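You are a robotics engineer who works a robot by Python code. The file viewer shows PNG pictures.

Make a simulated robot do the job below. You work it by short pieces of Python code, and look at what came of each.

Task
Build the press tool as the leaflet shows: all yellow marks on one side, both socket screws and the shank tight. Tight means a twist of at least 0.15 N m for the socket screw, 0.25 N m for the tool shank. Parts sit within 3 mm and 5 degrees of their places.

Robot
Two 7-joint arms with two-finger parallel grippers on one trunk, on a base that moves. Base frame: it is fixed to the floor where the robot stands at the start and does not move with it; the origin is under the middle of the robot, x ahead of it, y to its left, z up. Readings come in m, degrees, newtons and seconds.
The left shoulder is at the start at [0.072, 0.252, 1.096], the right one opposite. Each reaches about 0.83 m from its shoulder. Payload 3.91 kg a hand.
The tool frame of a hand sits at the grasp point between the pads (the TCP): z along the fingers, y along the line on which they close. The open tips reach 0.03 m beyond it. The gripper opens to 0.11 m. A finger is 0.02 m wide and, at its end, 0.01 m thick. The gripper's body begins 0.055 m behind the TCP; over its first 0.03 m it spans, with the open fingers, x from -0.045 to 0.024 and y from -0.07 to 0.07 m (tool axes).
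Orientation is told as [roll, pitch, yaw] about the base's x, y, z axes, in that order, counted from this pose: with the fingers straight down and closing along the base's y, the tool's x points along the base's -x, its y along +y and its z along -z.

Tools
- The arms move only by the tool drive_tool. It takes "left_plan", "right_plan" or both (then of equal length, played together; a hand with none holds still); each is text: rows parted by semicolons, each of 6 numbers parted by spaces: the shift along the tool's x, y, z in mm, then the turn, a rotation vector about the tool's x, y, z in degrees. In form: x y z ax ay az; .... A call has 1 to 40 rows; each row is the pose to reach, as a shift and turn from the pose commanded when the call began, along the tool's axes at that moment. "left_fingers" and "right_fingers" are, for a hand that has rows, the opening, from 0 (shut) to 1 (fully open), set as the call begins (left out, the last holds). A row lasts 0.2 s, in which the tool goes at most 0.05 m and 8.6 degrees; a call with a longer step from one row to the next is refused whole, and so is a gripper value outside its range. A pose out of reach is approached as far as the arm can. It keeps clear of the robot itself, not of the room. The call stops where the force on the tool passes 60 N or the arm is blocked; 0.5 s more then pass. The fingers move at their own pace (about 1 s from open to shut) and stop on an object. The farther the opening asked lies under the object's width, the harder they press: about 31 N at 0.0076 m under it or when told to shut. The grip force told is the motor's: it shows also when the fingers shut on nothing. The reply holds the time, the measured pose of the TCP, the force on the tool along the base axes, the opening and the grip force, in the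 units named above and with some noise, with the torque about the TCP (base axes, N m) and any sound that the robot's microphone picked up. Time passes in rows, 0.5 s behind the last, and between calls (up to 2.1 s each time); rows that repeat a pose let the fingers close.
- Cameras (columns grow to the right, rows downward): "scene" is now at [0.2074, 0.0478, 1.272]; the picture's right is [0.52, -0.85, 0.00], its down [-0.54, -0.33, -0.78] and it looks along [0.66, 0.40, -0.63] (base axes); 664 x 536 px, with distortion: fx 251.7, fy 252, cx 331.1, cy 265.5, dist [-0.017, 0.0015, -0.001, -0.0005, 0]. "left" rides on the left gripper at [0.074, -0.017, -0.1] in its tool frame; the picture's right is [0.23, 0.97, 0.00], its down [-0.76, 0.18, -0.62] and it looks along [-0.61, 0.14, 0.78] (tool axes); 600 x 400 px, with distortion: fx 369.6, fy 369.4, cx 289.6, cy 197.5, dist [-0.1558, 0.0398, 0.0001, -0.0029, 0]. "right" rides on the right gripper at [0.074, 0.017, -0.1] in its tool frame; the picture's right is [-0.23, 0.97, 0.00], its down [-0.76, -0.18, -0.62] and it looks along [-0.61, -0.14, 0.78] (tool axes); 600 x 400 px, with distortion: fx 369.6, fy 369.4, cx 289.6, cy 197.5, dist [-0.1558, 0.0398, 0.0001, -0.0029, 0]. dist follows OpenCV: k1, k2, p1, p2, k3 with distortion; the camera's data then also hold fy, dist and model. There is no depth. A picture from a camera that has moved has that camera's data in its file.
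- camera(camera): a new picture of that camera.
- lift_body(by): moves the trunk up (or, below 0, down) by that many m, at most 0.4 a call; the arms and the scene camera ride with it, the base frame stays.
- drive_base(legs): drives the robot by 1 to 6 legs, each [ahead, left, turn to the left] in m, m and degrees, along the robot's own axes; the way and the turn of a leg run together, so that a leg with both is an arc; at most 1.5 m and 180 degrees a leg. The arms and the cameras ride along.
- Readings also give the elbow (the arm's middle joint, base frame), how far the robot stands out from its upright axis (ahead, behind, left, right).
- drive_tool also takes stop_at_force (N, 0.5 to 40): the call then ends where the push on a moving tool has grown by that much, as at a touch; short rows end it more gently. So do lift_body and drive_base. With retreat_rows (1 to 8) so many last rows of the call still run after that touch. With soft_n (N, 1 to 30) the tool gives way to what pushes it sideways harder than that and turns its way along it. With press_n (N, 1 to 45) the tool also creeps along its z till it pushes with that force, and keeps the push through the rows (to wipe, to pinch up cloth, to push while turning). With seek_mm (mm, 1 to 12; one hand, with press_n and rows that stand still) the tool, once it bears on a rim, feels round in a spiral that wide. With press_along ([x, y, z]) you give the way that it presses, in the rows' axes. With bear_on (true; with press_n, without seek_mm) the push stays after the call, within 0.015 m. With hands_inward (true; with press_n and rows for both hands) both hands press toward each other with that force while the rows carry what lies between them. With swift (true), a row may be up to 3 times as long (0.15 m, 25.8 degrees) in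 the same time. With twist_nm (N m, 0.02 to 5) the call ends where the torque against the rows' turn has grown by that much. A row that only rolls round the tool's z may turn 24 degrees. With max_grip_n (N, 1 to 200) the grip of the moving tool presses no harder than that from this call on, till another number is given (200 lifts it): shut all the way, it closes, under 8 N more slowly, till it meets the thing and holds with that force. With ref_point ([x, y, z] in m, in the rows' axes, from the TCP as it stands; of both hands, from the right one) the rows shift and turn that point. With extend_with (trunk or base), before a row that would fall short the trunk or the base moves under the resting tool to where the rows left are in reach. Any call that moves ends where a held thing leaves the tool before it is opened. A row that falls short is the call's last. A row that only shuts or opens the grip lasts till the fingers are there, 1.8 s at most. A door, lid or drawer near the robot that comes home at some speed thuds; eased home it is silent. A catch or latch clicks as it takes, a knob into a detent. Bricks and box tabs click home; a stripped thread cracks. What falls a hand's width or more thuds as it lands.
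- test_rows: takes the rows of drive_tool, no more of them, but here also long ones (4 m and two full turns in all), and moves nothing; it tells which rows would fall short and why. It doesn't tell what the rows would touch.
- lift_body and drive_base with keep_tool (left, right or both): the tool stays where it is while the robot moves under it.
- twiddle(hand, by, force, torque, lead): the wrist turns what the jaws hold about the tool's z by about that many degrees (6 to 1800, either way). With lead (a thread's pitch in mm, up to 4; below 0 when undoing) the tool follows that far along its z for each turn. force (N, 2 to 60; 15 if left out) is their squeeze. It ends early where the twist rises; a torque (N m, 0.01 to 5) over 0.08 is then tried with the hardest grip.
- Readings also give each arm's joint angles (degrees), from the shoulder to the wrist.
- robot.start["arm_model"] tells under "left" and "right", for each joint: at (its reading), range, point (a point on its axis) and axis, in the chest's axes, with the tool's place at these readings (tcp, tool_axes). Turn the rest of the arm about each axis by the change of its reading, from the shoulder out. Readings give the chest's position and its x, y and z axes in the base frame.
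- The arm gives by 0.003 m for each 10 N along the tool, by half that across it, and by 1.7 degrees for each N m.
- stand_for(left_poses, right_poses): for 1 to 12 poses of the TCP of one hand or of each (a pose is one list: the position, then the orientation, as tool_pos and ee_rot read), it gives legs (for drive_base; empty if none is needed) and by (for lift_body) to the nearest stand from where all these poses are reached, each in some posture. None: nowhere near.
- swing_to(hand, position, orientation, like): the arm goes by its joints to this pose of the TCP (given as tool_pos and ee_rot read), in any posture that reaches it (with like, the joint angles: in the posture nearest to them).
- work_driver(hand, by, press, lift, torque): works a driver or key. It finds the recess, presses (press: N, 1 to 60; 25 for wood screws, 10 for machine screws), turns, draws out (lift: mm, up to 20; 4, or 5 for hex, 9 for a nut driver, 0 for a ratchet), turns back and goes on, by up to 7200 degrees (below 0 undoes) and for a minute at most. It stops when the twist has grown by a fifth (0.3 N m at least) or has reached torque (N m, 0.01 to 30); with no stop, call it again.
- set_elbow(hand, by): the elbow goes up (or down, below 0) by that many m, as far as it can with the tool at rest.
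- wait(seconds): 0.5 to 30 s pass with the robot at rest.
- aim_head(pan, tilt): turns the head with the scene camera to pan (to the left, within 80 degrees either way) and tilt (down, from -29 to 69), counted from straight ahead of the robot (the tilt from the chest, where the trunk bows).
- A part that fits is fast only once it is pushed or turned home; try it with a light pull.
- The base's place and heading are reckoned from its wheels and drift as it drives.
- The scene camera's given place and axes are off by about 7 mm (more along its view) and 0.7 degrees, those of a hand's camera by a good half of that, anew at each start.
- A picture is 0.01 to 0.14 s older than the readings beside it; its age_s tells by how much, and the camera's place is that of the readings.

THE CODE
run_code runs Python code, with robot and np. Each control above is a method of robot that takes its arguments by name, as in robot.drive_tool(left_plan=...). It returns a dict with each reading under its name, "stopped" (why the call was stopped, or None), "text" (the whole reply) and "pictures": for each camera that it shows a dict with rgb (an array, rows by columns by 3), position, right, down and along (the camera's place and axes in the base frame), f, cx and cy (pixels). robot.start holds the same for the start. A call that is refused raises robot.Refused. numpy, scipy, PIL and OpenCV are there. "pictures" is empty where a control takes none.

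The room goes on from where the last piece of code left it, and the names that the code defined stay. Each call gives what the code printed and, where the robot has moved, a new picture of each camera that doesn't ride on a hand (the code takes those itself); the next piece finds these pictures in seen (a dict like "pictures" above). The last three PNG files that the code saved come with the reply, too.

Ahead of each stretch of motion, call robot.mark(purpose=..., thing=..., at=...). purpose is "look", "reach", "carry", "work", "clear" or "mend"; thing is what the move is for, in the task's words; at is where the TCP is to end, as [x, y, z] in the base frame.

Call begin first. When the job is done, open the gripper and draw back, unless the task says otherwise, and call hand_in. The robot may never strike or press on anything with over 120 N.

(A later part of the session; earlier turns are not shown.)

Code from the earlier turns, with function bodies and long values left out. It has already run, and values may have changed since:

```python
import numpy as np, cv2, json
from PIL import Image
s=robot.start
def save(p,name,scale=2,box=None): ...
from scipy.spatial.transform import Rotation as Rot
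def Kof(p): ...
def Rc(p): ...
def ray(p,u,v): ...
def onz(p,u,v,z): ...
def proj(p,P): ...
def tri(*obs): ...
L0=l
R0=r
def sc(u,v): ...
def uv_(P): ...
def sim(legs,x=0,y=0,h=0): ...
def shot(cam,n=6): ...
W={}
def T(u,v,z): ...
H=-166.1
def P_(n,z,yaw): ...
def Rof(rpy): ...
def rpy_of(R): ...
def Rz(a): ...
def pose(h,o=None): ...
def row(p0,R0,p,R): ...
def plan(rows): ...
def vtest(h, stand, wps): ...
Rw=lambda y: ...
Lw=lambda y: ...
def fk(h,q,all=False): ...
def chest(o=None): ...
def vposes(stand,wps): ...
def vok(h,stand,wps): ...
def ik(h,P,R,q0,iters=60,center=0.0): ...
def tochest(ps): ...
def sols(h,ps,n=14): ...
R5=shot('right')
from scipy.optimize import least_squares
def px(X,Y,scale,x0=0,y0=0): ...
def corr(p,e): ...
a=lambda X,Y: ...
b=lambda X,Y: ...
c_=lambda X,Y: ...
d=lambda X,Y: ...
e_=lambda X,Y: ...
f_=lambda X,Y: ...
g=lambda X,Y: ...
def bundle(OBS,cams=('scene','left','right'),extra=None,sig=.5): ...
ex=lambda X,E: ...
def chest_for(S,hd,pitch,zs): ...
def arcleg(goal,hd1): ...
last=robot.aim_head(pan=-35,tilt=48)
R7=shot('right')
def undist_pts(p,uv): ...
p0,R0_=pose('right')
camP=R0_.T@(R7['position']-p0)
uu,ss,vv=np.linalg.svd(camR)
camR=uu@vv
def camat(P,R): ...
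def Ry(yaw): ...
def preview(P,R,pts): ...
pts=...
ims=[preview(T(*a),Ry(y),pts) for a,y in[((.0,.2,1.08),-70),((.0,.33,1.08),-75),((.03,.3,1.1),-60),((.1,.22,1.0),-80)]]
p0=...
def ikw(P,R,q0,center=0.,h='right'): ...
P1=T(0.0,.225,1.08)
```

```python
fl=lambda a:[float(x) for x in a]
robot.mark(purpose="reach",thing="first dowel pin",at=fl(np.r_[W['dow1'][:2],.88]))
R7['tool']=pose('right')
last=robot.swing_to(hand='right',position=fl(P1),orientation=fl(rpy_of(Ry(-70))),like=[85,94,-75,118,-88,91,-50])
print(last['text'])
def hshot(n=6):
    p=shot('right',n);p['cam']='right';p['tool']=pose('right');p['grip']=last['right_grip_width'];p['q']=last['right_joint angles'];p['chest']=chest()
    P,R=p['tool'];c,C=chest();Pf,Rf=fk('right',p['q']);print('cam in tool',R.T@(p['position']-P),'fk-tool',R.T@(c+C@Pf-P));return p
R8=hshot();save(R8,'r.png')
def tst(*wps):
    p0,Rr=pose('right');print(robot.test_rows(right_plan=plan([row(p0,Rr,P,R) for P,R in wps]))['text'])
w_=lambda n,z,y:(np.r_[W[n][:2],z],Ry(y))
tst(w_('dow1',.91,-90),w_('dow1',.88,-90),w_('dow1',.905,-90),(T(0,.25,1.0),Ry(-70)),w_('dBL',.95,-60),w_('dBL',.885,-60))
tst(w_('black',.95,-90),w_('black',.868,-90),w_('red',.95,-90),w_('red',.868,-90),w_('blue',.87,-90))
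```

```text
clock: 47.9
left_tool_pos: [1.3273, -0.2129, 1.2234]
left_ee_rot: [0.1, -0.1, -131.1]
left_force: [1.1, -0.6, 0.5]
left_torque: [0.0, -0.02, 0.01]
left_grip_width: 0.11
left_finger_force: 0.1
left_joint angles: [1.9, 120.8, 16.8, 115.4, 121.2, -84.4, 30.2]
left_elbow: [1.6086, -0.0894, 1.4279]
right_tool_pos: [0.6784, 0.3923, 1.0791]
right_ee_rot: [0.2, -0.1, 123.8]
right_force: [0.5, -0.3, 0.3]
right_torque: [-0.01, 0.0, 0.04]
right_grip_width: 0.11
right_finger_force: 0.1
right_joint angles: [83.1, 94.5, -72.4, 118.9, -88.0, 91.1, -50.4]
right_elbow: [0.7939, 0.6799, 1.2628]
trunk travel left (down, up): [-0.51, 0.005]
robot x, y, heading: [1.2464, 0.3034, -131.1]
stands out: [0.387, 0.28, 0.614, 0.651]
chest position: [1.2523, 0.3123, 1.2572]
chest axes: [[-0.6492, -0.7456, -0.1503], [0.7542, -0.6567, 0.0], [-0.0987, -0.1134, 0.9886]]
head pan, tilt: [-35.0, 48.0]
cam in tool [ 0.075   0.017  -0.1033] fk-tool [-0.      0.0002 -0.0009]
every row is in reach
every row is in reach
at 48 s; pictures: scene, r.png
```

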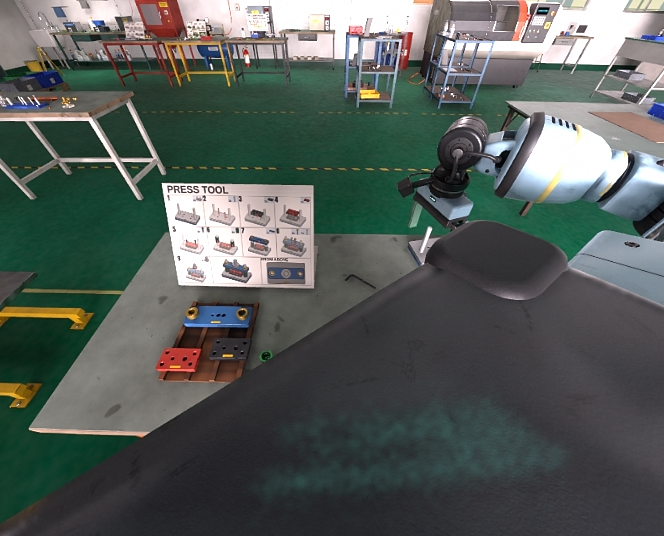

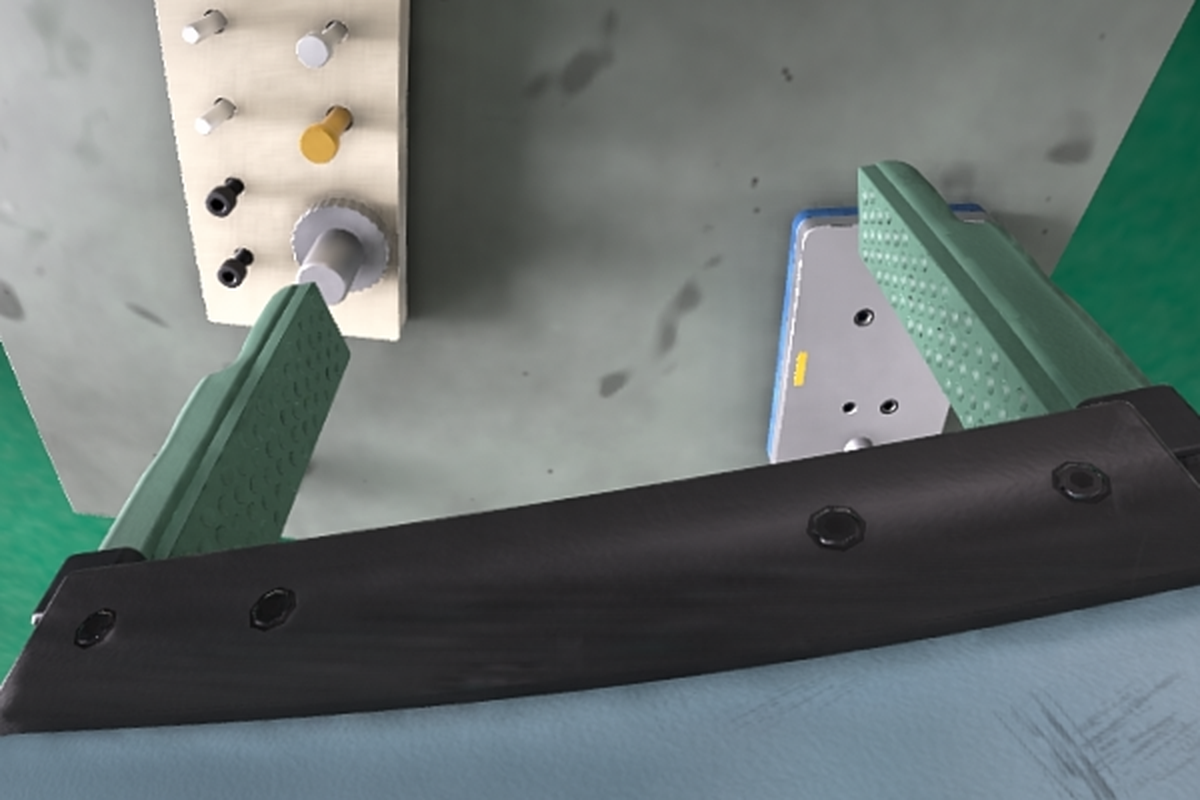

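```python
from scipy.spatial.transform import Slerp
from scipy.ndimage import gaussian_filter1d
cmd=(P1.copy(),Ry(-70))
def path(wps,v=.035,w=7.5,blend=.012,start=None):
    st=start or cmd
    Ps=[st[0]]+[np.array(x[0],float) for x in wps];Rs=[st[1]]
    for x in wps: Rs.append(x[1] if x[1] is not None else Rs[-1])
    dur=[max(np.linalg.norm(Ps[i+1]-Ps[i])/(wps[i][2] if len(wps[i])>2 else v),np.degrees(Rot.from_matrix(Rs[i].T@Rs[i+1]).magnitude())/w,1e-3) for i in range(len(wps))]
    tk=np.r_[0,np.cumsum(dur)];Tt=tk[-1]
    n=int(np.ceil(Tt))+(1 if Tt>1 else 0)
    wt=np.ones(n)
    if n>2: wt[0]=wt[-1]=.5
    ts=np.minimum(np.cumsum(wt)/wt.sum()*Tt,Tt)
    sl=Slerp(tk,Rot.from_matrix(np.array(Rs)));Ps=np.array(Ps)
    return [(np.array([np.interp(t,tk,Ps[:,k]) for k in range(3)]),sl(t).as_matrix()) for t in ts]
def brief(o):
    std=('left_','right_','trunk','robot x','stands','chest','head','clock')
    print('t',o['clock'],'pos',o['right_tool_pos'],'rot',o['right_ee_rot'],'F',o['right_force'],'M',o['right_torque'],'w',o['right_grip_width'],'g',o['right_finger_force'],'q',o['right_joint angles'],'stopped',o['stopped'])
    for ln in o['text'].split('\n'):
        k=ln.split(':')[0]
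        if k not in STD: print('   >>',ln)
STD=[ln.split(':')[0] for ln in last['text'].split('\n')]
def run(poses,fing=None,reset=False,**k):
    global last,cmd
    rows=[row(*cmd,P,R) for P,R in poses]
    if fing is not None: k['right_fingers']=float(fing/.11)
    last=robot.drive_tool(right_plan=plan(rows),**k);brief(last)
    if last['stopped'] or reset or 'press_n' in k or 'soft_n' in k: cmd=pose('right')
    else:
        cmd=(np.array(poses[-1][0]),poses[-1][1]);print('   err mm',((pose('right')[0]-cmd[0])*1000).round(1))
    return last
def go(wps,fing=None,v=.035,w=7.5,hold=0,check=True,**k):
    ps=path(wps,v,w);ps=ps+[ps[-1]]*hold
    if check:
        t=robot.test_rows(right_plan=plan([row(*cmd,P,R) for P,R in ps]))['text']
        if 'every row' not in t: raise RuntimeError(t)
    return run(ps,fing,**k)
go([(T(.115,.222,.97),Ry(-90))],fing=.036)
R9=hshot();save(R9,'r.png')
```

```text
t 49.6 pos [0.7894, 0.418, 0.9712] rot [0.2, -0.1, 104.0] F [-0.9, 0.2, 0.2] M [-0.01, -0.02, 0.0] w 0.0362 g 0.0 q [74.4, 100.3, -91.3, 138.9, -106.5, 71.1, -13.7] stopped None
   >> right joints allow a turn about the tool's z of: [180.0, -160.0]
   err mm [-0.9 -0.1  1.2]
cam in tool [ 0.075   0.0171 -0.1008] fk-tool [0.0002 0.0004 0.0009]
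at 50 s; pictures: scene, r.png
```

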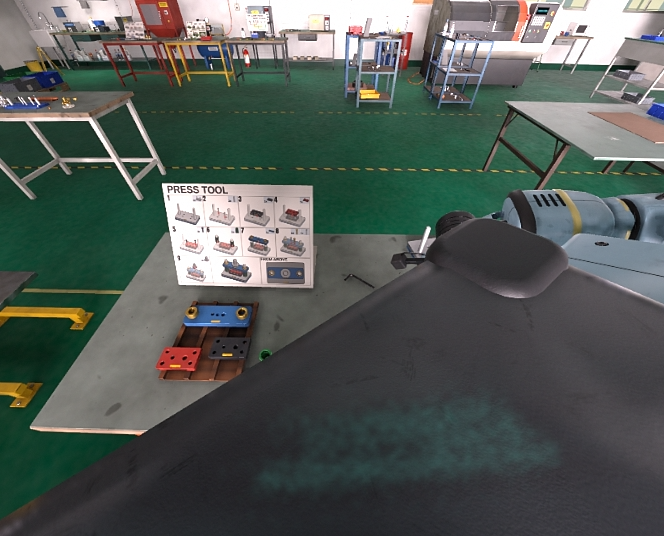

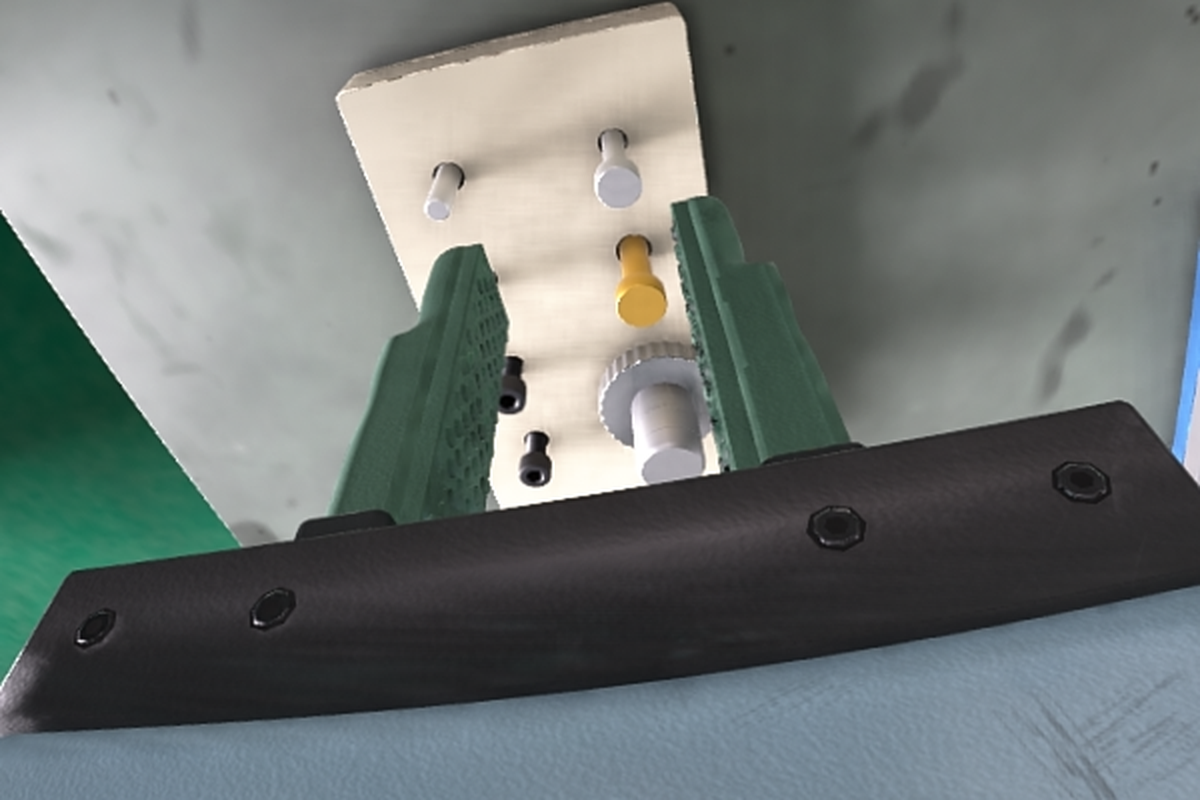

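```python
def zoom(p,box,scale,marks=None,step=10,gain=1,lines=None):
    im=np.array(Image.fromarray(p['rgb']).crop(box).resize(((box[2]-box[0])*scale,(box[3]-box[1])*scale),Image.BICUBIC))
    if gain!=1: im=(255*(im/255.)**(1/gain)).astype(np.uint8)
    f=lambda u,v:(int(round((u-box[0]+.5)*scale-.5)),int(round((v-box[1]+.5)*scale-.5)))
    for u in range(-(-box[0]//step)*step,box[2],step):
        x=f(u,0)[0];cv2.line(im,(x,0),(x,8),(255,0,0),1);cv2.putText(im,str(u),(x-12,20),0,.4,(255,0,0))
    for v in range(-(-box[1]//step)*step,box[3],step):
        y=f(0,v)[1];cv2.line(im,(0,y),(8,y),(255,0,0),1);cv2.putText(im,str(v),(10,y+4),0,.4,(255,0,0))
    for m in (marks if marks is not None else []): cv2.circle(im,f(*m),2,(255,0,255),-1)
    for ln in (lines or []): cv2.polylines(im,[np.array([f(*m) for m in ln],np.int32)],False,(255,0,255),1,cv2.LINE_AA)
    return im
def cam_t(p,e=np.zeros(6)):
    P,R=p['tool'];q=dict(p);q['position']=P+R@np.array([.074,.017,-.1]);q['right'],q['down'],q['along']=(R@camR).T;return corr(q,e)
def fingerlines(p,e=np.zeros(6)):
    P,R=p['tool'];q=cam_t(p,e);w=p['grip']/2
    return [proj(q,[P+R@np.array(x) for x in[(.01,sg*w,-.04),(.01,sg*w,.03),(-.01,sg*w,.03),(-.01,sg*w,-.04)]]) for sg in(1,-1)]
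save(zoom(R9,(190,50,390,255),6,lines=fingerlines(R9)),'a.png',1)
save(zoom(R8,(70,0,230,190),6,lines=fingerlines(R8)),'b.png',1)
save(zoom(R8,(360,20,520,235),6,lines=fingerlines(R8)),'c.png',1)
```

```text
at 50 s; pictures: a.png, b.png, c.png
```

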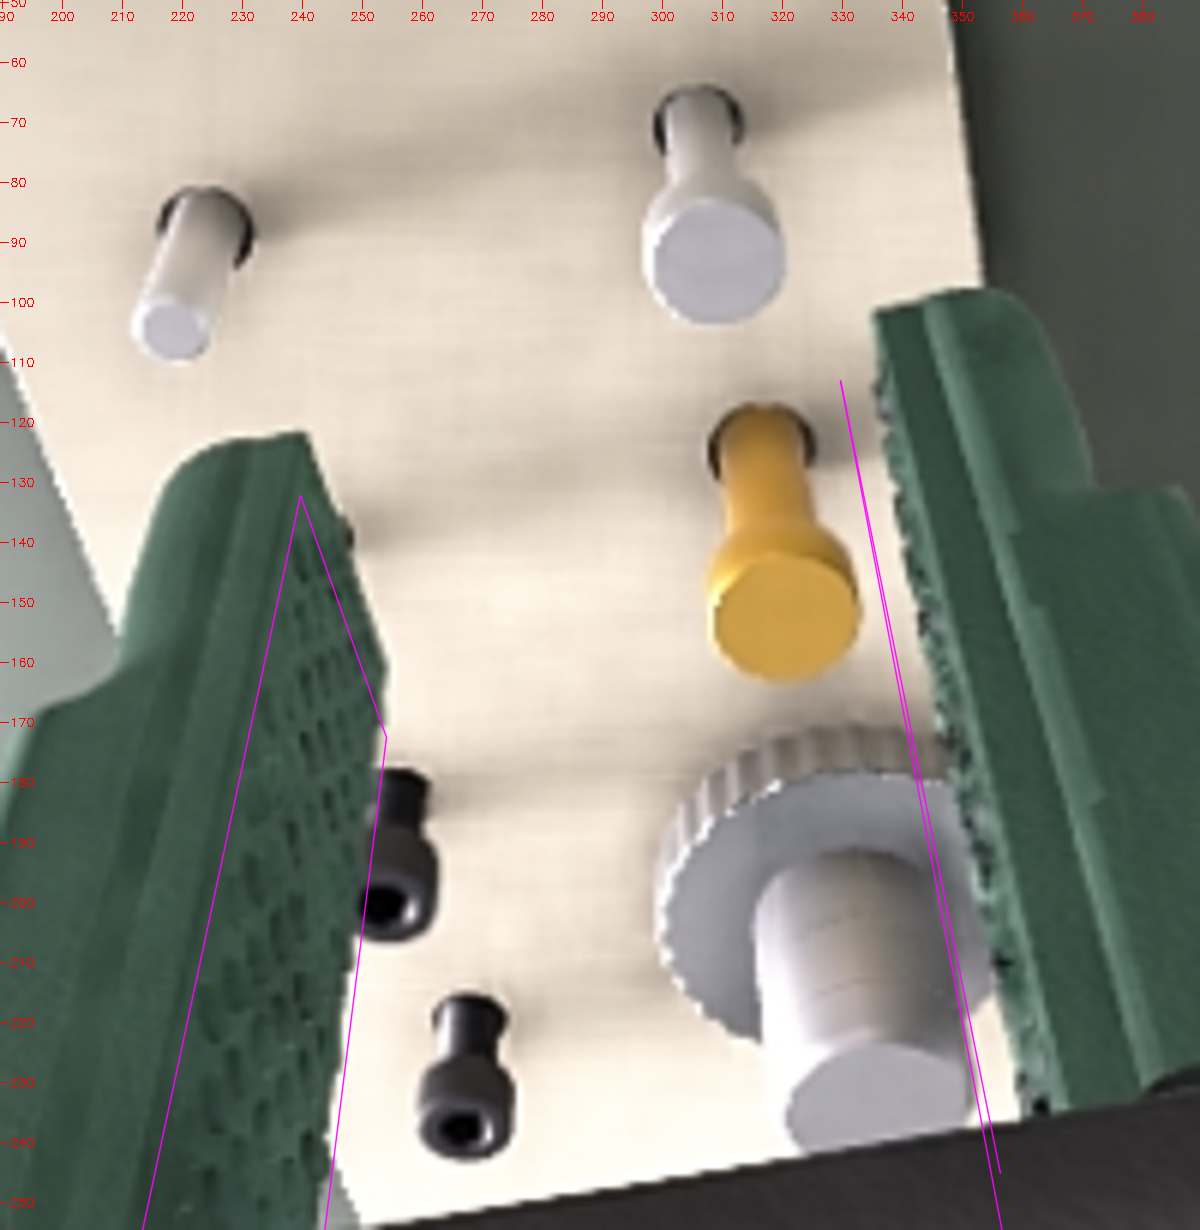

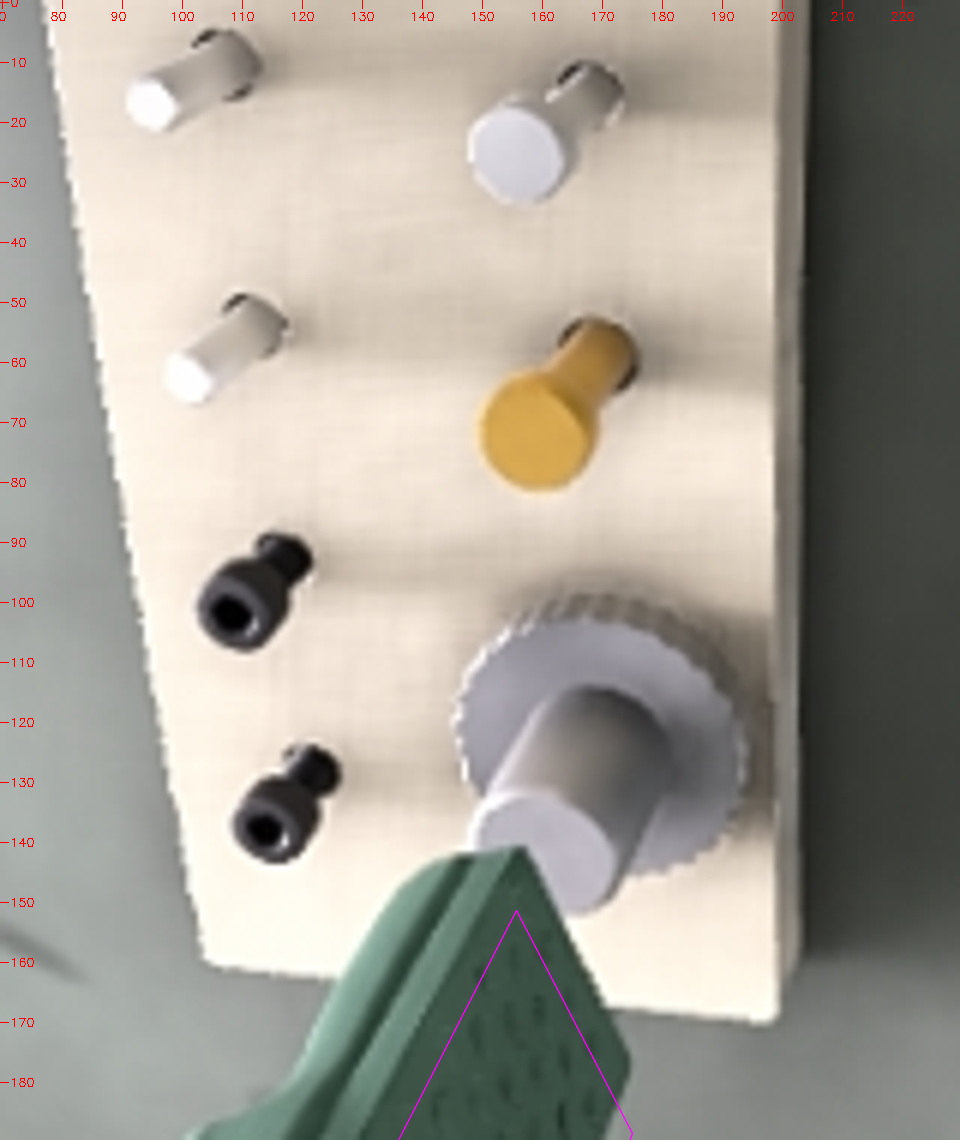

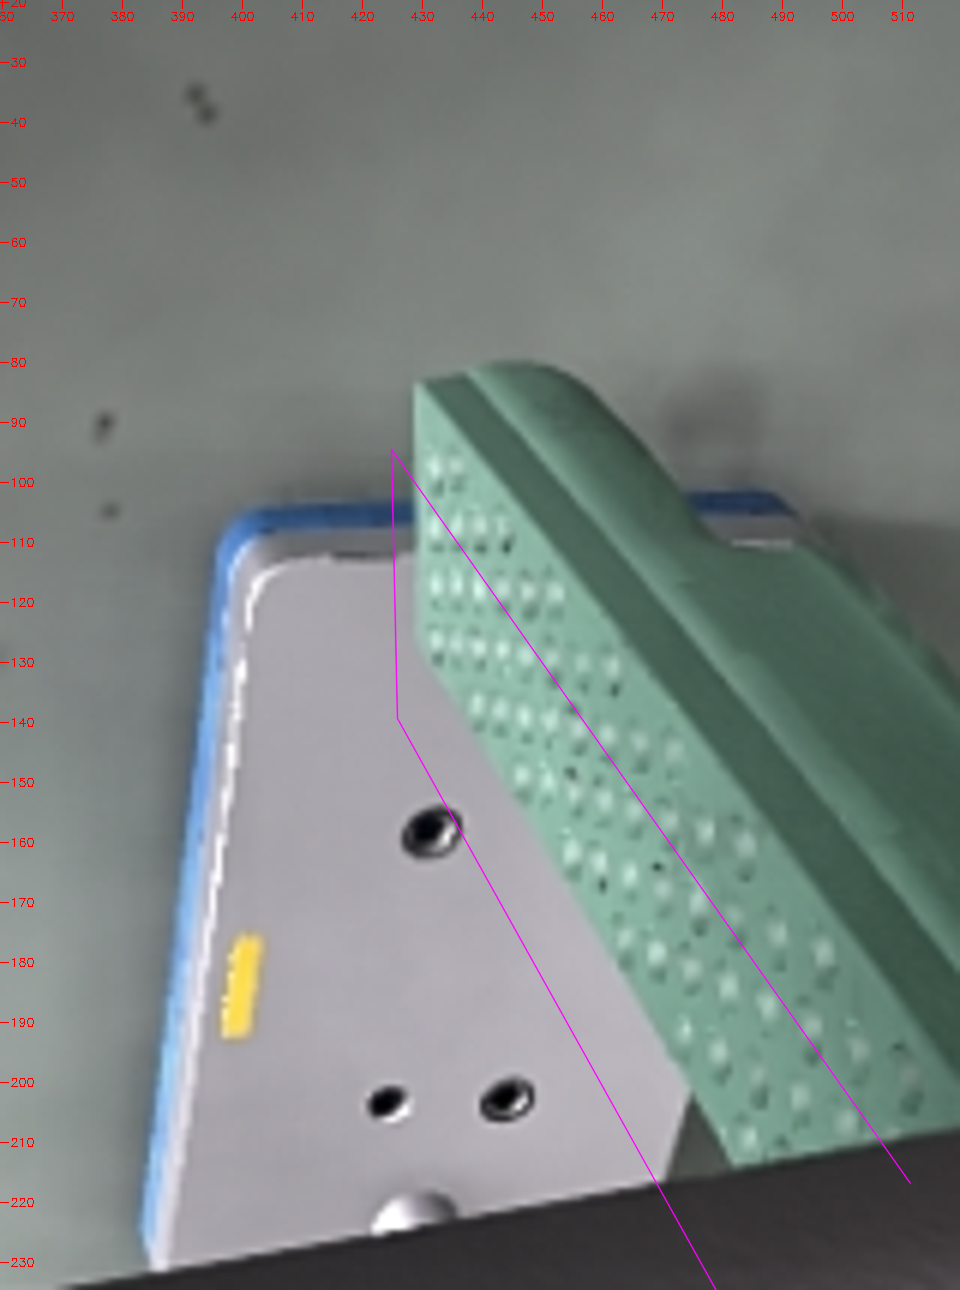

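```python
VW={'R7':R7,'R8':R8,'R9':R9};R7['grip']=.11
OB={}
def add(view,scale,x0,y0,**k):
    for n,(X_,Y_) in k.items(): OB.setdefault(n,{})[view]=px(X_,Y_,scale,x0,y0)
add('R9',6,190,50,dow1=(174,331),h_dow1=(207,229),p1=(717,261),h_p1=(700,126),p2=(786,617),h_p2=(763,446),scr1=(385,904),scr2=(461,1126))
add('R9',2,0,0,k1=(1155,167),k2=(1157,201))
add('R8',6,70,0,dow1=(150,105),h_dow1=(226,65),p1=(517,155),h_p1=(591,94),p2=(535,436),h_p2=(599,355),scr1=(232,614),scr2=(266,828))
add('R8',6,360,20,sFL=(432,832),dFR=(389,1102),sBR=(507,1099),k1=(105,425),k2=(110,510),ym=(242,987))
add('R7',8,0,30,dFR=(196,380),sBR=(218,500),sFL=(515,412),ym=(323,228),k2=(820,106),k1=(902,106))
FO=[(.0362,1,-1,px(305,431,6,190,50)),(.0362,-1,-1,px(389,665,6,190,50)),(.0362,1,1,px(874,312,6,190,50)),(.11,1,-1,px(525,846,6,70,0)),(.11,-1,-1,px(632,1056,6,70,0)),(.11,1,1,px(415,384,6,360,20)),(.11,-1,1,px(415,640,6,360,20))]
TOOLCAM=dict(R9);TOOLCAM['tool']=(np.zeros(3),np.eye(3))
def vcam(p,e,dv,mode='tool'):
    P,R=p['tool']
    if mode=='cam': P=p['position']-R@np.array([.074,.017,-.1])
    q=dict(p);q['tool']=(P+dv[:3],cv2.Rodrigues(np.array(dv[3:]))[0]@R);return cam_t(q,e)
def BA(extra=None,mode='tool',init={},sig=.35,sv=(.0006,.08),verbose=True):
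    names=[n for n in OB if len(OB[n])>1 or n in init];vs=list(VW)
    X0=np.array([init[n] if len(OB[n])<2 else tri(*[(cam_t(VW[v]),*uv) for v,uv in OB[n].items()])[0] for n in names])
    def un(x): return x[:6],x[6:9],dict(zip(vs,x[9:9+6*len(vs)].reshape(-1,6))),dict(zip(names,x[9+6*len(vs):].reshape(-1,3)))
    byv={v:[n for n in names if v in OB[n]] for v in vs}
    def res(x):
        e,fg,D,X=un(x);r=[e/([.003,.003,.005]+[np.radians(.35)]*3),(fg-[.01,0,.03])/[.002,.001,.004]]
        for v in vs:
            r.append(D[v]/([sv[0]]*3+[np.radians(sv[1])]*3))
            if byv[v]: r.append((proj(vcam(VW[v],e,D[v],mode),[X[n] for n in byv[v]])-np.array([OB[n][v] for n in byv[v]])).ravel()/sig)
        r.append((proj(cam_t(TOOLCAM,e),[[sx*fg[0],sy*(w/2+fg[1]),fg[2]] for w,sx,sy,uv in FO])-np.array([f[3] for f in FO])).ravel()/.5)
        if extra: r.append(extra(X))
        return np.concatenate(r)
    sol=least_squares(res,np.r_[np.zeros(6),.01,0,.03,np.zeros(6*len(vs)),X0.ravel()],x_scale=.001,loss='soft_l1',f_scale=2)
    sd=np.sqrt(np.diag(np.linalg.pinv(sol.jac.T@sol.jac)));e,fg,D,X=un(sol.x);se,sf,_,SX=un(sd)
    print('cost',round(sol.cost*2,1),'dof',len(sol.fun)-len(sol.x),'e',e,'sd',se,'fing',fg,sf)
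    if verbose:
        for v in vs: print(v,(D[v][:3]*1000).round(1),np.degrees(D[v][3:]).round(2))
        for n in X: print(n,X[n],uv_(X[n]),(SX[n]*1000).round(1))
    return e,fg,D,X
def ex(X): return np.array([X['h_dow1'][2]-X['h_p1'][2],X['h_p2'][2]-X['h_p1'][2],X['sFL'][2]-X['dFR'][2],X['sFL'][2]-X['sBR'][2],X['sFL'][2]-X['ym'][2],X['k1'][2]-X['k2'][2]])/.0002
_=BA(ex,'cam',verbose=False)
eR,fg,D,X=BA(ex)
```

```text
cost 16.0 dof 38 e [-0.0018  0.0024  0.0005 -0.0088  0.005  -0.0022] sd [0.0004 0.0019 0.0024 0.0023 0.0023 0.0015] fing [0.0095 0.001  0.0323] [0.0001 0.0002 0.003 ]
cost 21.9 dof 38 e [-0.0022  0.0022  0.0003 -0.0104  0.0074 -0.0014] sd [0.0004 0.0019 0.0024 0.0024 0.0024 0.0015] fing [0.0095 0.001  0.0322] [0.0001 0.0002 0.0029]
R7 [ 0.1 -0.1 -0.1] [-0.03 -0.03 -0.01]
R8 [0.4 0.4 0.8] [ 0.04 -0.02  0.03]
R9 [-0.4 -0.3 -0.6] [-0.01  0.01 -0.01]
dow1 [0.8308 0.438  0.8695] [0.159 0.232] [1.  1.4 4.2]
h_dow1 [0.8312 0.4387 0.842 ] [0.16  0.232] [0.9 1.1 3.9]
p1 [0.7783 0.4261 0.8788] [0.105 0.233] [0.6 1.  3.8]
h_p1 [0.7781 0.4264 0.842 ] [0.105 0.233] [0.6 1.  3.9]
p2 [0.7693 0.4646 0.8786] [0.106 0.272] [0.6 1.4 3.8]
h_p2 [0.7692 0.4647 0.842 ] [0.106 0.272] [0.6 1.3 3.9]
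scr1 [0.8134 0.5149 0.8649] [0.161 0.31 ] [0.9 1.9 3.9]
scr2 [0.805  0.5539 0.8638] [0.162 0.35 ] [0.8 2.2 3.9]
k1 [0.5654 0.431  0.8218] [-0.1    0.289] [1.5 1.2 3.9]
k2 [0.557  0.4449 0.8218] [-0.105  0.304] [1.6 1.3 3.9]
sFL [0.479  0.4706 0.8462] [-0.175  0.348] [2.8 2.  5.1]
dFR [0.4492 0.5294 0.8462] [-0.189  0.412] [3.1 2.5 5.1]
sBR [0.4257 0.5196 0.8462] [-0.215  0.408] [3.4 2.5 5.1]
ym [0.4942 0.5147 0.8462] [-0.149  0.387] [2.7 2.4 5.1]
at 50 s; pictures: none, as the robot has not moved
```

```python
d1=X['dow1']
go([(T(.145,.229,.935),Ry(-90),.025),(np.r_[d1[:2],.908],None,.02)])
R10=hshot();VW['R10']=R10
def mk(p,names,dv=np.zeros(6)): return np.atleast_2d(proj(vcam(p,eR,dv),[X[n] for n in names]))
save(zoom(R10,(230,60,470,250),6,marks=mk(R10,['dow1','h_dow1','p1','h_p1','p2','h_p2'])),'a.png',1)
```

```text
t 50.9 pos [0.8312, 0.4378, 0.9075] rot [0.2, 0.0, 104.1] F [0.1, -0.6, -1.2] M [0.01, -0.01, -0.02] w 0.0362 g 0.2 q [65.7, 98.2, -100.9, 140.8, -123.4, 61.0, -4.0] stopped None
   >> right joints allow a turn about the tool's z of: [180.0, -170.0]
   err mm [ 0.4 -0.2 -0.5]
cam in tool [ 0.0755  0.0167 -0.1012] fk-tool [-0.0011  0.0007 -0.0003]
at 51 s; pictures: scene, a.png
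```

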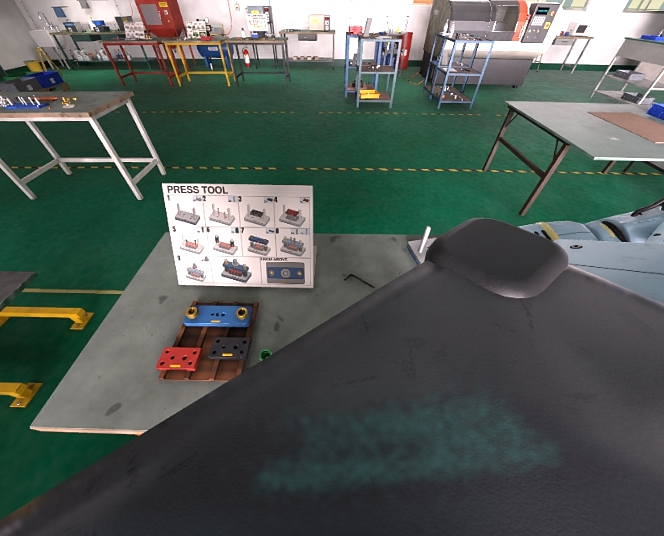

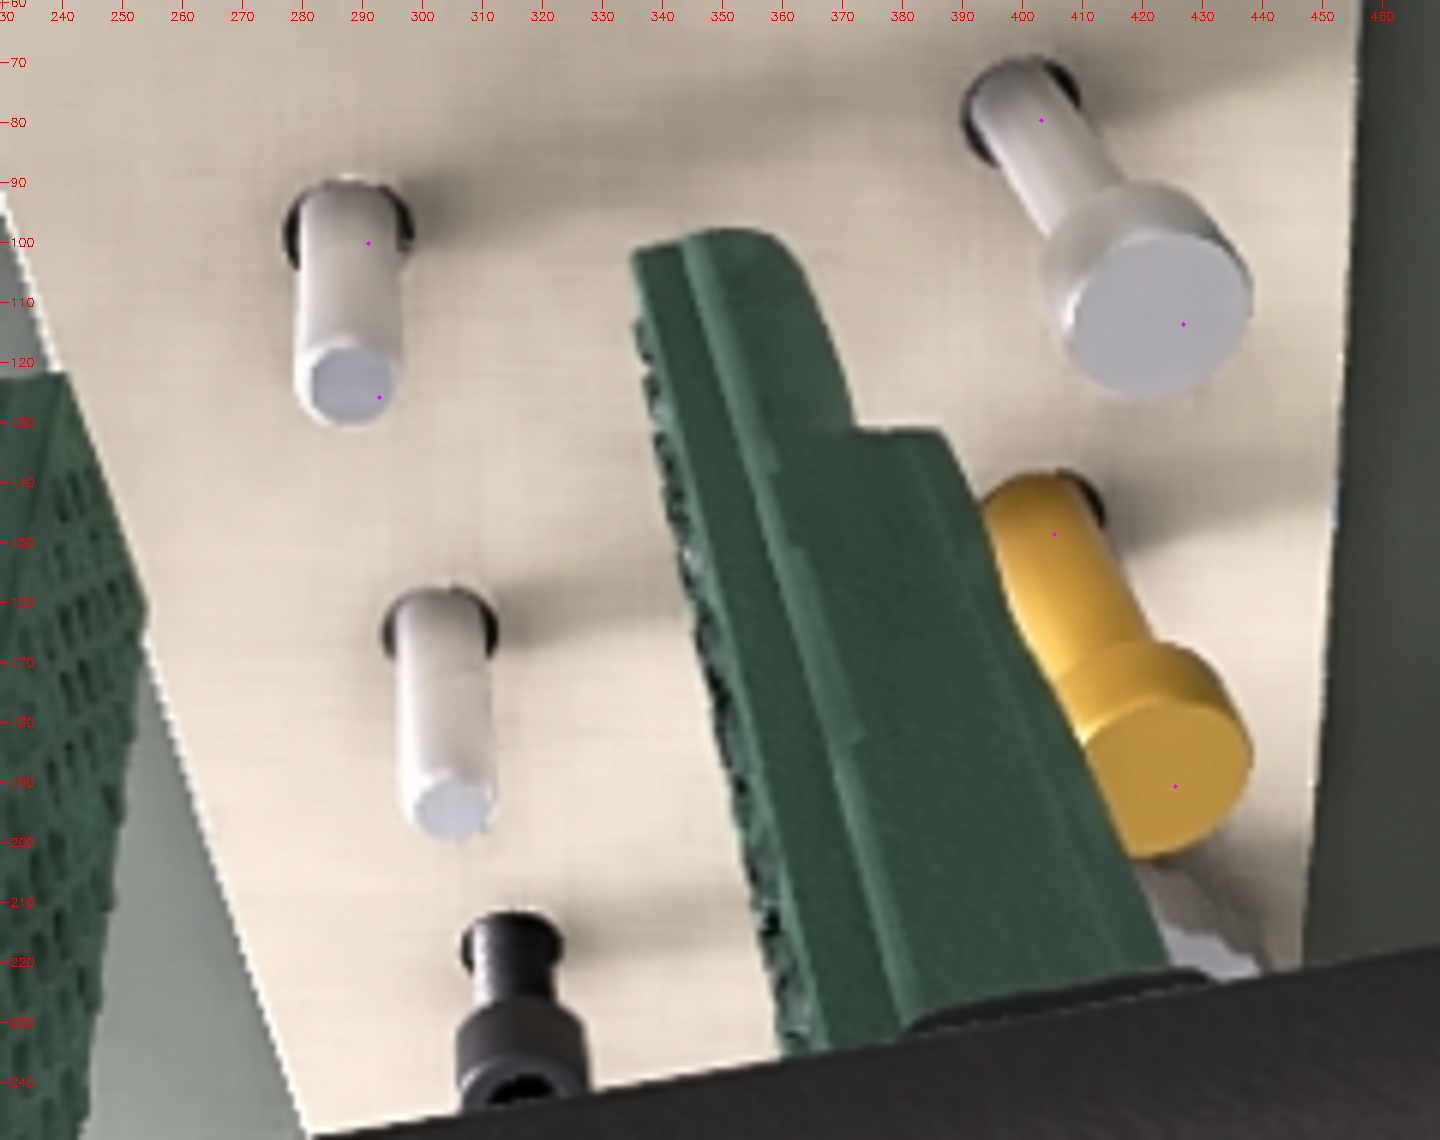

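```python
add('R10',6,230,60,dow1=(351,385),h_dow1=(348,233),p1=(1158,316),h_p1=(1021,111),p2=(1157,780),dow2=(451,808),h_dow2=(440,634),h_scr1=(513,943))
add('R8',6,70,0,dow2=(187,378),h_dow2=(254,326))
R7['q']=[-7.5,128.1,35.2,114.8,-50.9,87.0,-139.1];R7['chest']=(np.array([1.2533,0.3152,1.2595]),np.array([[-0.6501,-0.7467,-0.1406],[0.7542,-0.6566,0.0],[-0.0923,-0.106,0.9901]]).T)
def vcam(p,e,dv,mode='tool'):
    P,R=p['tool']
    if mode=='cam': P=p['position']-R@np.array([.074,.017,-.1])
    if mode=='fk':
        if 'fk' not in p: p['fk']=p['chest'][0]+p['chest'][1]@fk('right',p['q'])[0]
        P=p['fk']
    q=dict(p);q['tool']=(P+dv[:3],cv2.Rodrigues(np.array(dv[3:]))[0]@R);return cam_t(q,e)
for mode in('cam','fk','tool'):
    eR,fg,D,X=BA(ex,mode,verbose=False,sv=(.001,.08))
    print(mode,{v:(D[v][:3]*1000).round(1) for v in D},X['dow1'],X['h_dow1'],X['k1'])
    P,R=vcam(R10,eR,D['R10'],mode)['tool'];print('  dowel in tool',R.T@(X['dow1']-P),R.T@(X['h_dow1']-P), np.linalg.norm(X['h_dow1']-X['h_dow2']),np.linalg.norm(X['h_dow1']-X['h_p1']))
```

```text
cost 19.4 dof 50 e [-0.0017  0.0024  0.0005 -0.0083  0.0048 -0.002 ] sd [0.0004 0.0019 0.0024 0.0027 0.0026 0.0016] fing [0.0095 0.001  0.0323] [0.0001 0.0002 0.003 ]
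cam {'R7': array([-0.2, -0.1,  0. ]), 'R8': array([-0.1,  0.1, -0. ]), 'R9': array([ 0.7, -0.6, -0. ]), 'R10': array([-0.4,  0.6,  0. ])} [0.833  0.4379 0.8676] [0.8331 0.4381 0.8408] [0.5643 0.4309 0.8195]
  dowel in tool [-0.0005 -0.0018  0.0411] [-0.0006 -0.0021  0.0679] 0.039921280515465785 0.05507379150332959
cost 19.1 dof 50 e [-0.0019  0.0023  0.0004 -0.0099  0.0058 -0.0018] sd [0.0004 0.0019 0.0024 0.0027 0.0026 0.0016] fing [0.0095 0.001  0.0322] [0.0001 0.0002 0.003 ]
fk {'R7': array([-0. , -0. , -0.1]), 'R8': array([0.1, 0.5, 0.4]), 'R9': array([ 0.1, -0.1,  0.1]), 'R10': array([-0.2, -0.4, -0.4])} [0.8316 0.4387 0.8672] [0.8317 0.439  0.8405] [0.5641 0.4318 0.8194]
  dowel in tool [-0.     -0.0018  0.0402] [-0.0002 -0.002   0.0669] 0.03973402562318495 0.054797551990744625
cost 22.2 dof 50 e [-0.0021  0.0023  0.0004 -0.0098  0.0068 -0.0013] sd [0.0004 0.0019 0.0024 0.0028 0.0027 0.0016] fing [0.0095 0.001  0.0322] [0.0001 0.0002 0.003 ]
tool {'R7': array([ 0.1, -0.3, -0.3]), 'R8': array([0.4, 0.4, 1.3]), 'R9': array([ 0.2, -0.5, -0.7]), 'R10': array([-0.7,  0.4, -0.1])} [0.8321 0.4389 0.8668] [0.8321 0.439  0.8402] [0.5646 0.4316 0.8199]
  dowel in tool [-0.0002 -0.0018  0.0406] [-0.0004 -0.002   0.0672] 0.03982240815836788 0.05487530363482768
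at 51 s; pictures: none, as the robot has not moved
```

```python
R8['cmd']=P1;R9['cmd']=T(.115,.222,.97);R10['cmd']=cmd[0].copy();R7['cmd']=R7['fk']
def vcam(p,e,dv=np.zeros(6),mode='mix'):
    P,R=p['tool']
    if 'fk' not in p: p['fk']=p['chest'][0]+p['chest'][1]@fk('right',p['q'])[0]
    if mode=='cam': P=p['position']-R@np.array([.074,.017,-.1])
    if mode=='fk': P=p['fk']
    if mode=='cmd': P=p['cmd']
    if mode=='mix': P=(P+p['fk']+p['cmd'])/3
    q=dict(p);q['tool']=(P+dv[:3],cv2.Rodrigues(np.array(dv[3:]))[0]@R);return cam_t(q,e)
for mode in('cmd','mix'):
    eR,fg,D,X=BA(ex,mode,verbose=False,sv=(.0006,.08))
    print(mode,{v:(D[v][:3]*1000).round(1) for v in D},X['dow1'],X['h_dow1'],X['k1'])
def hshot(name=None,n=6):
    p=shot('right',n);p['cam']='right';p['tool']=pose('right');p['grip']=last['right_grip_width'];p['q']=last['right_joint angles'];p['chest']=chest();p['cmd']=cmd[0].copy()
    if name: VW[name]=p
    return p
def rel(x=0,y=0,z=0): return cmd[0]+cmd[1]@np.array([x,y,z])
def hold(n,fing=None,**k): return run([cmd]*n,fing,**k)
go([(rel(0,-.0019,.0183),None,.01)],fing=.018)
hold(1,0.,max_grip_n=30)
R11=hshot()
save(zoom(R11,(200,60,440,250),5),'a.png',1)
```

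```text
cost 22.4 dof 50 e [-0.0018  0.0025  0.0005 -0.0081  0.0052 -0.0016] sd [0.0004 0.0019 0.0024 0.0023 0.0023 0.0015] fing [0.0095 0.001  0.0323] [0.0001 0.0002 0.003 ]
cmd {'R7': array([-0. , -0.1, -0.1]), 'R8': array([ 0.5, -0.1,  0.3]), 'R9': array([-0.5, -0.1,  0.2]), 'R10': array([ 0. ,  0.4, -0.4])} [0.8324 0.4393 0.8662] [0.8325 0.4393 0.8397] [0.5645 0.4321 0.8188]
cost 21.0 dof 50 e [-0.0019  0.0023  0.0004 -0.0094  0.0058 -0.0016] sd [0.0004 0.0019 0.0024 0.0023 0.0023 0.0015] fing [0.0095 0.001  0.0322] [0.0001 0.0002 0.003 ]
mix {'R7': array([ 0.1, -0.1, -0.1]), 'R8': array([0.3, 0.2, 0.5]), 'R9': array([-0.1, -0.2, -0.1]), 'R10': array([-0.3,  0.1, -0.3])} [0.8321 0.439  0.8666] [0.8321 0.4392 0.84  ] [0.5645 0.4318 0.8195]
t 51.9 pos [0.832, 0.4386, 0.8889] rot [0.2, 0.0, 104.1] F [0.9, -0.3, 0.2] M [0.0, -0.03, -0.02] w 0.0184 g 0.0 q [64.0, 95.9, -102.6, 138.7, -126.5, 58.8, -2.1] stopped None
   >> right joints allow a turn about the tool's z of: [170.0, -170.0]
   err mm [-0.7  0.2 -0.8]
t 52.4 pos [0.832, 0.4386, 0.8889] rot [0.2, 0.0, 104.1] F [0.1, -0.4, 1.5] M [0.01, -0.01, 0.03] w 0.0067 g 31.0 q [63.9, 95.9, -102.6, 138.7, -126.5, 58.8, -2.0] stopped None
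   >> left_mean force: [0.16, 0.16, 0.24]
   >> right_mean force: [0.19, 0.26, 0.21]
   >> right joints allow a turn about the tool's z of: [170.0, -170.0]
   err mm [-0.7  0.2 -0.8]
at 52 s; pictures: scene, a.png
```

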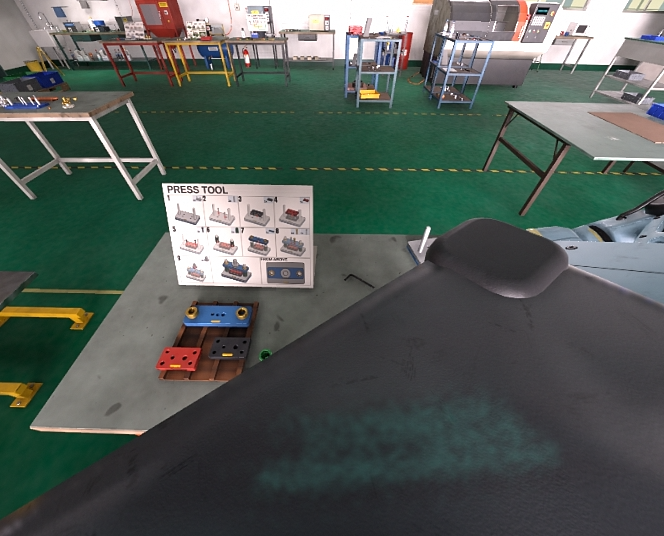

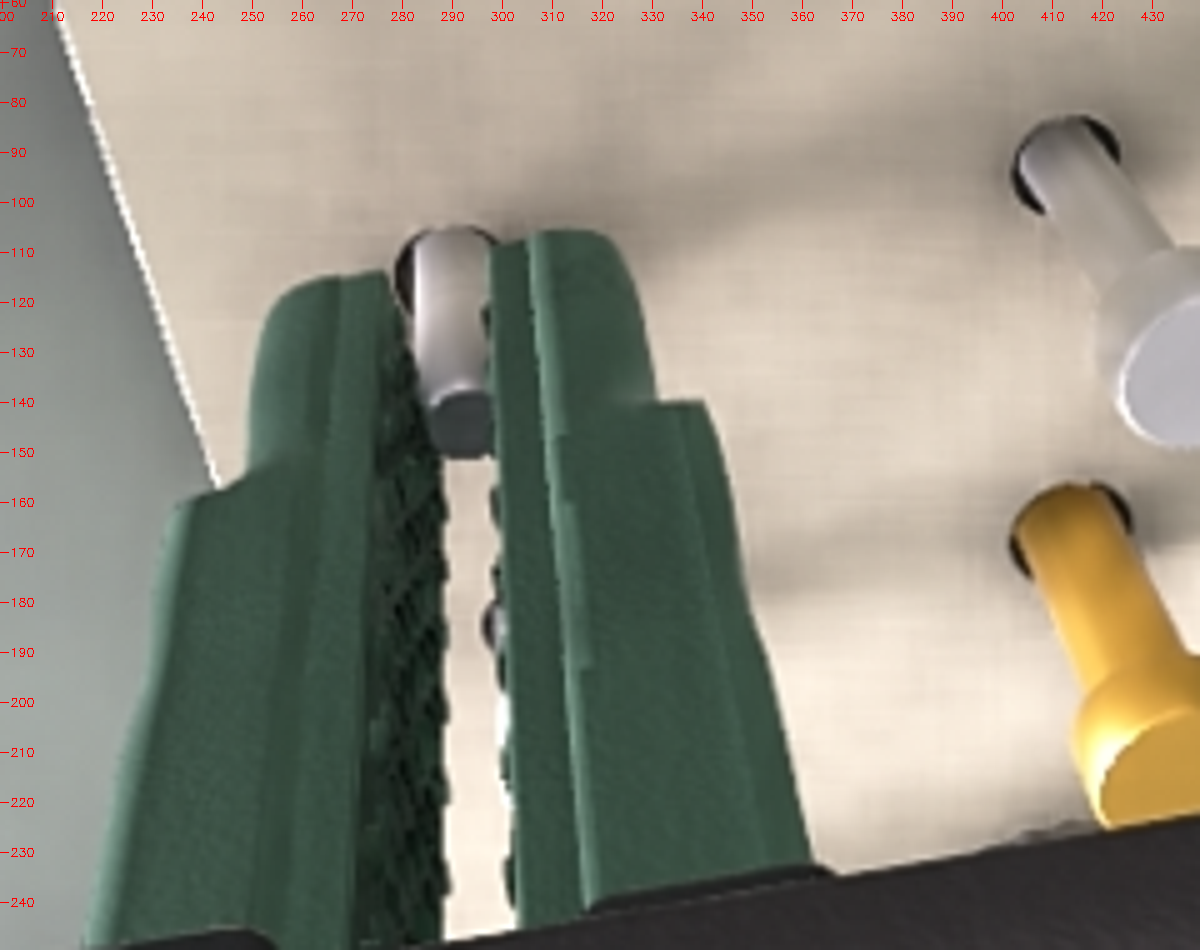

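```python
robot.mark(purpose="carry",thing="first dowel pin",at=fl(T(-.205,.343,.89)))
go([(cmd[0]+[0,0,.02],None,.012),(T(.135,.228,.945),None,.025),(T(.08,.24,.98),Ry(-85)),(T(-.14,.35,1.0),Ry(-62))],v=.04)
R12=hshot('R12');save(R12,'r.png')
save(zoom(R12,(230,10,470,220),6,marks=mk(R12,['sFL','dFR','sBR','ym'])),'a.png',1)
```

```text
t 55.5 pos [0.5135, 0.4819, 0.9993] rot [-0.2, 0.0, 131.8] F [-0.4, 0.5, -0.2] M [-0.02, 0.01, 0.02] w 0.0066 g 31.2 q [76.7, 86.1, -78.8, 75.4, -88.8, 80.0, -93.8] stopped None
   >> right joints allow a turn about the tool's z of: [260.0, -70.0]
   err mm [ 1.5  0.8 -0.7]
at 55 s; pictures: scene, r.png, a.png
```

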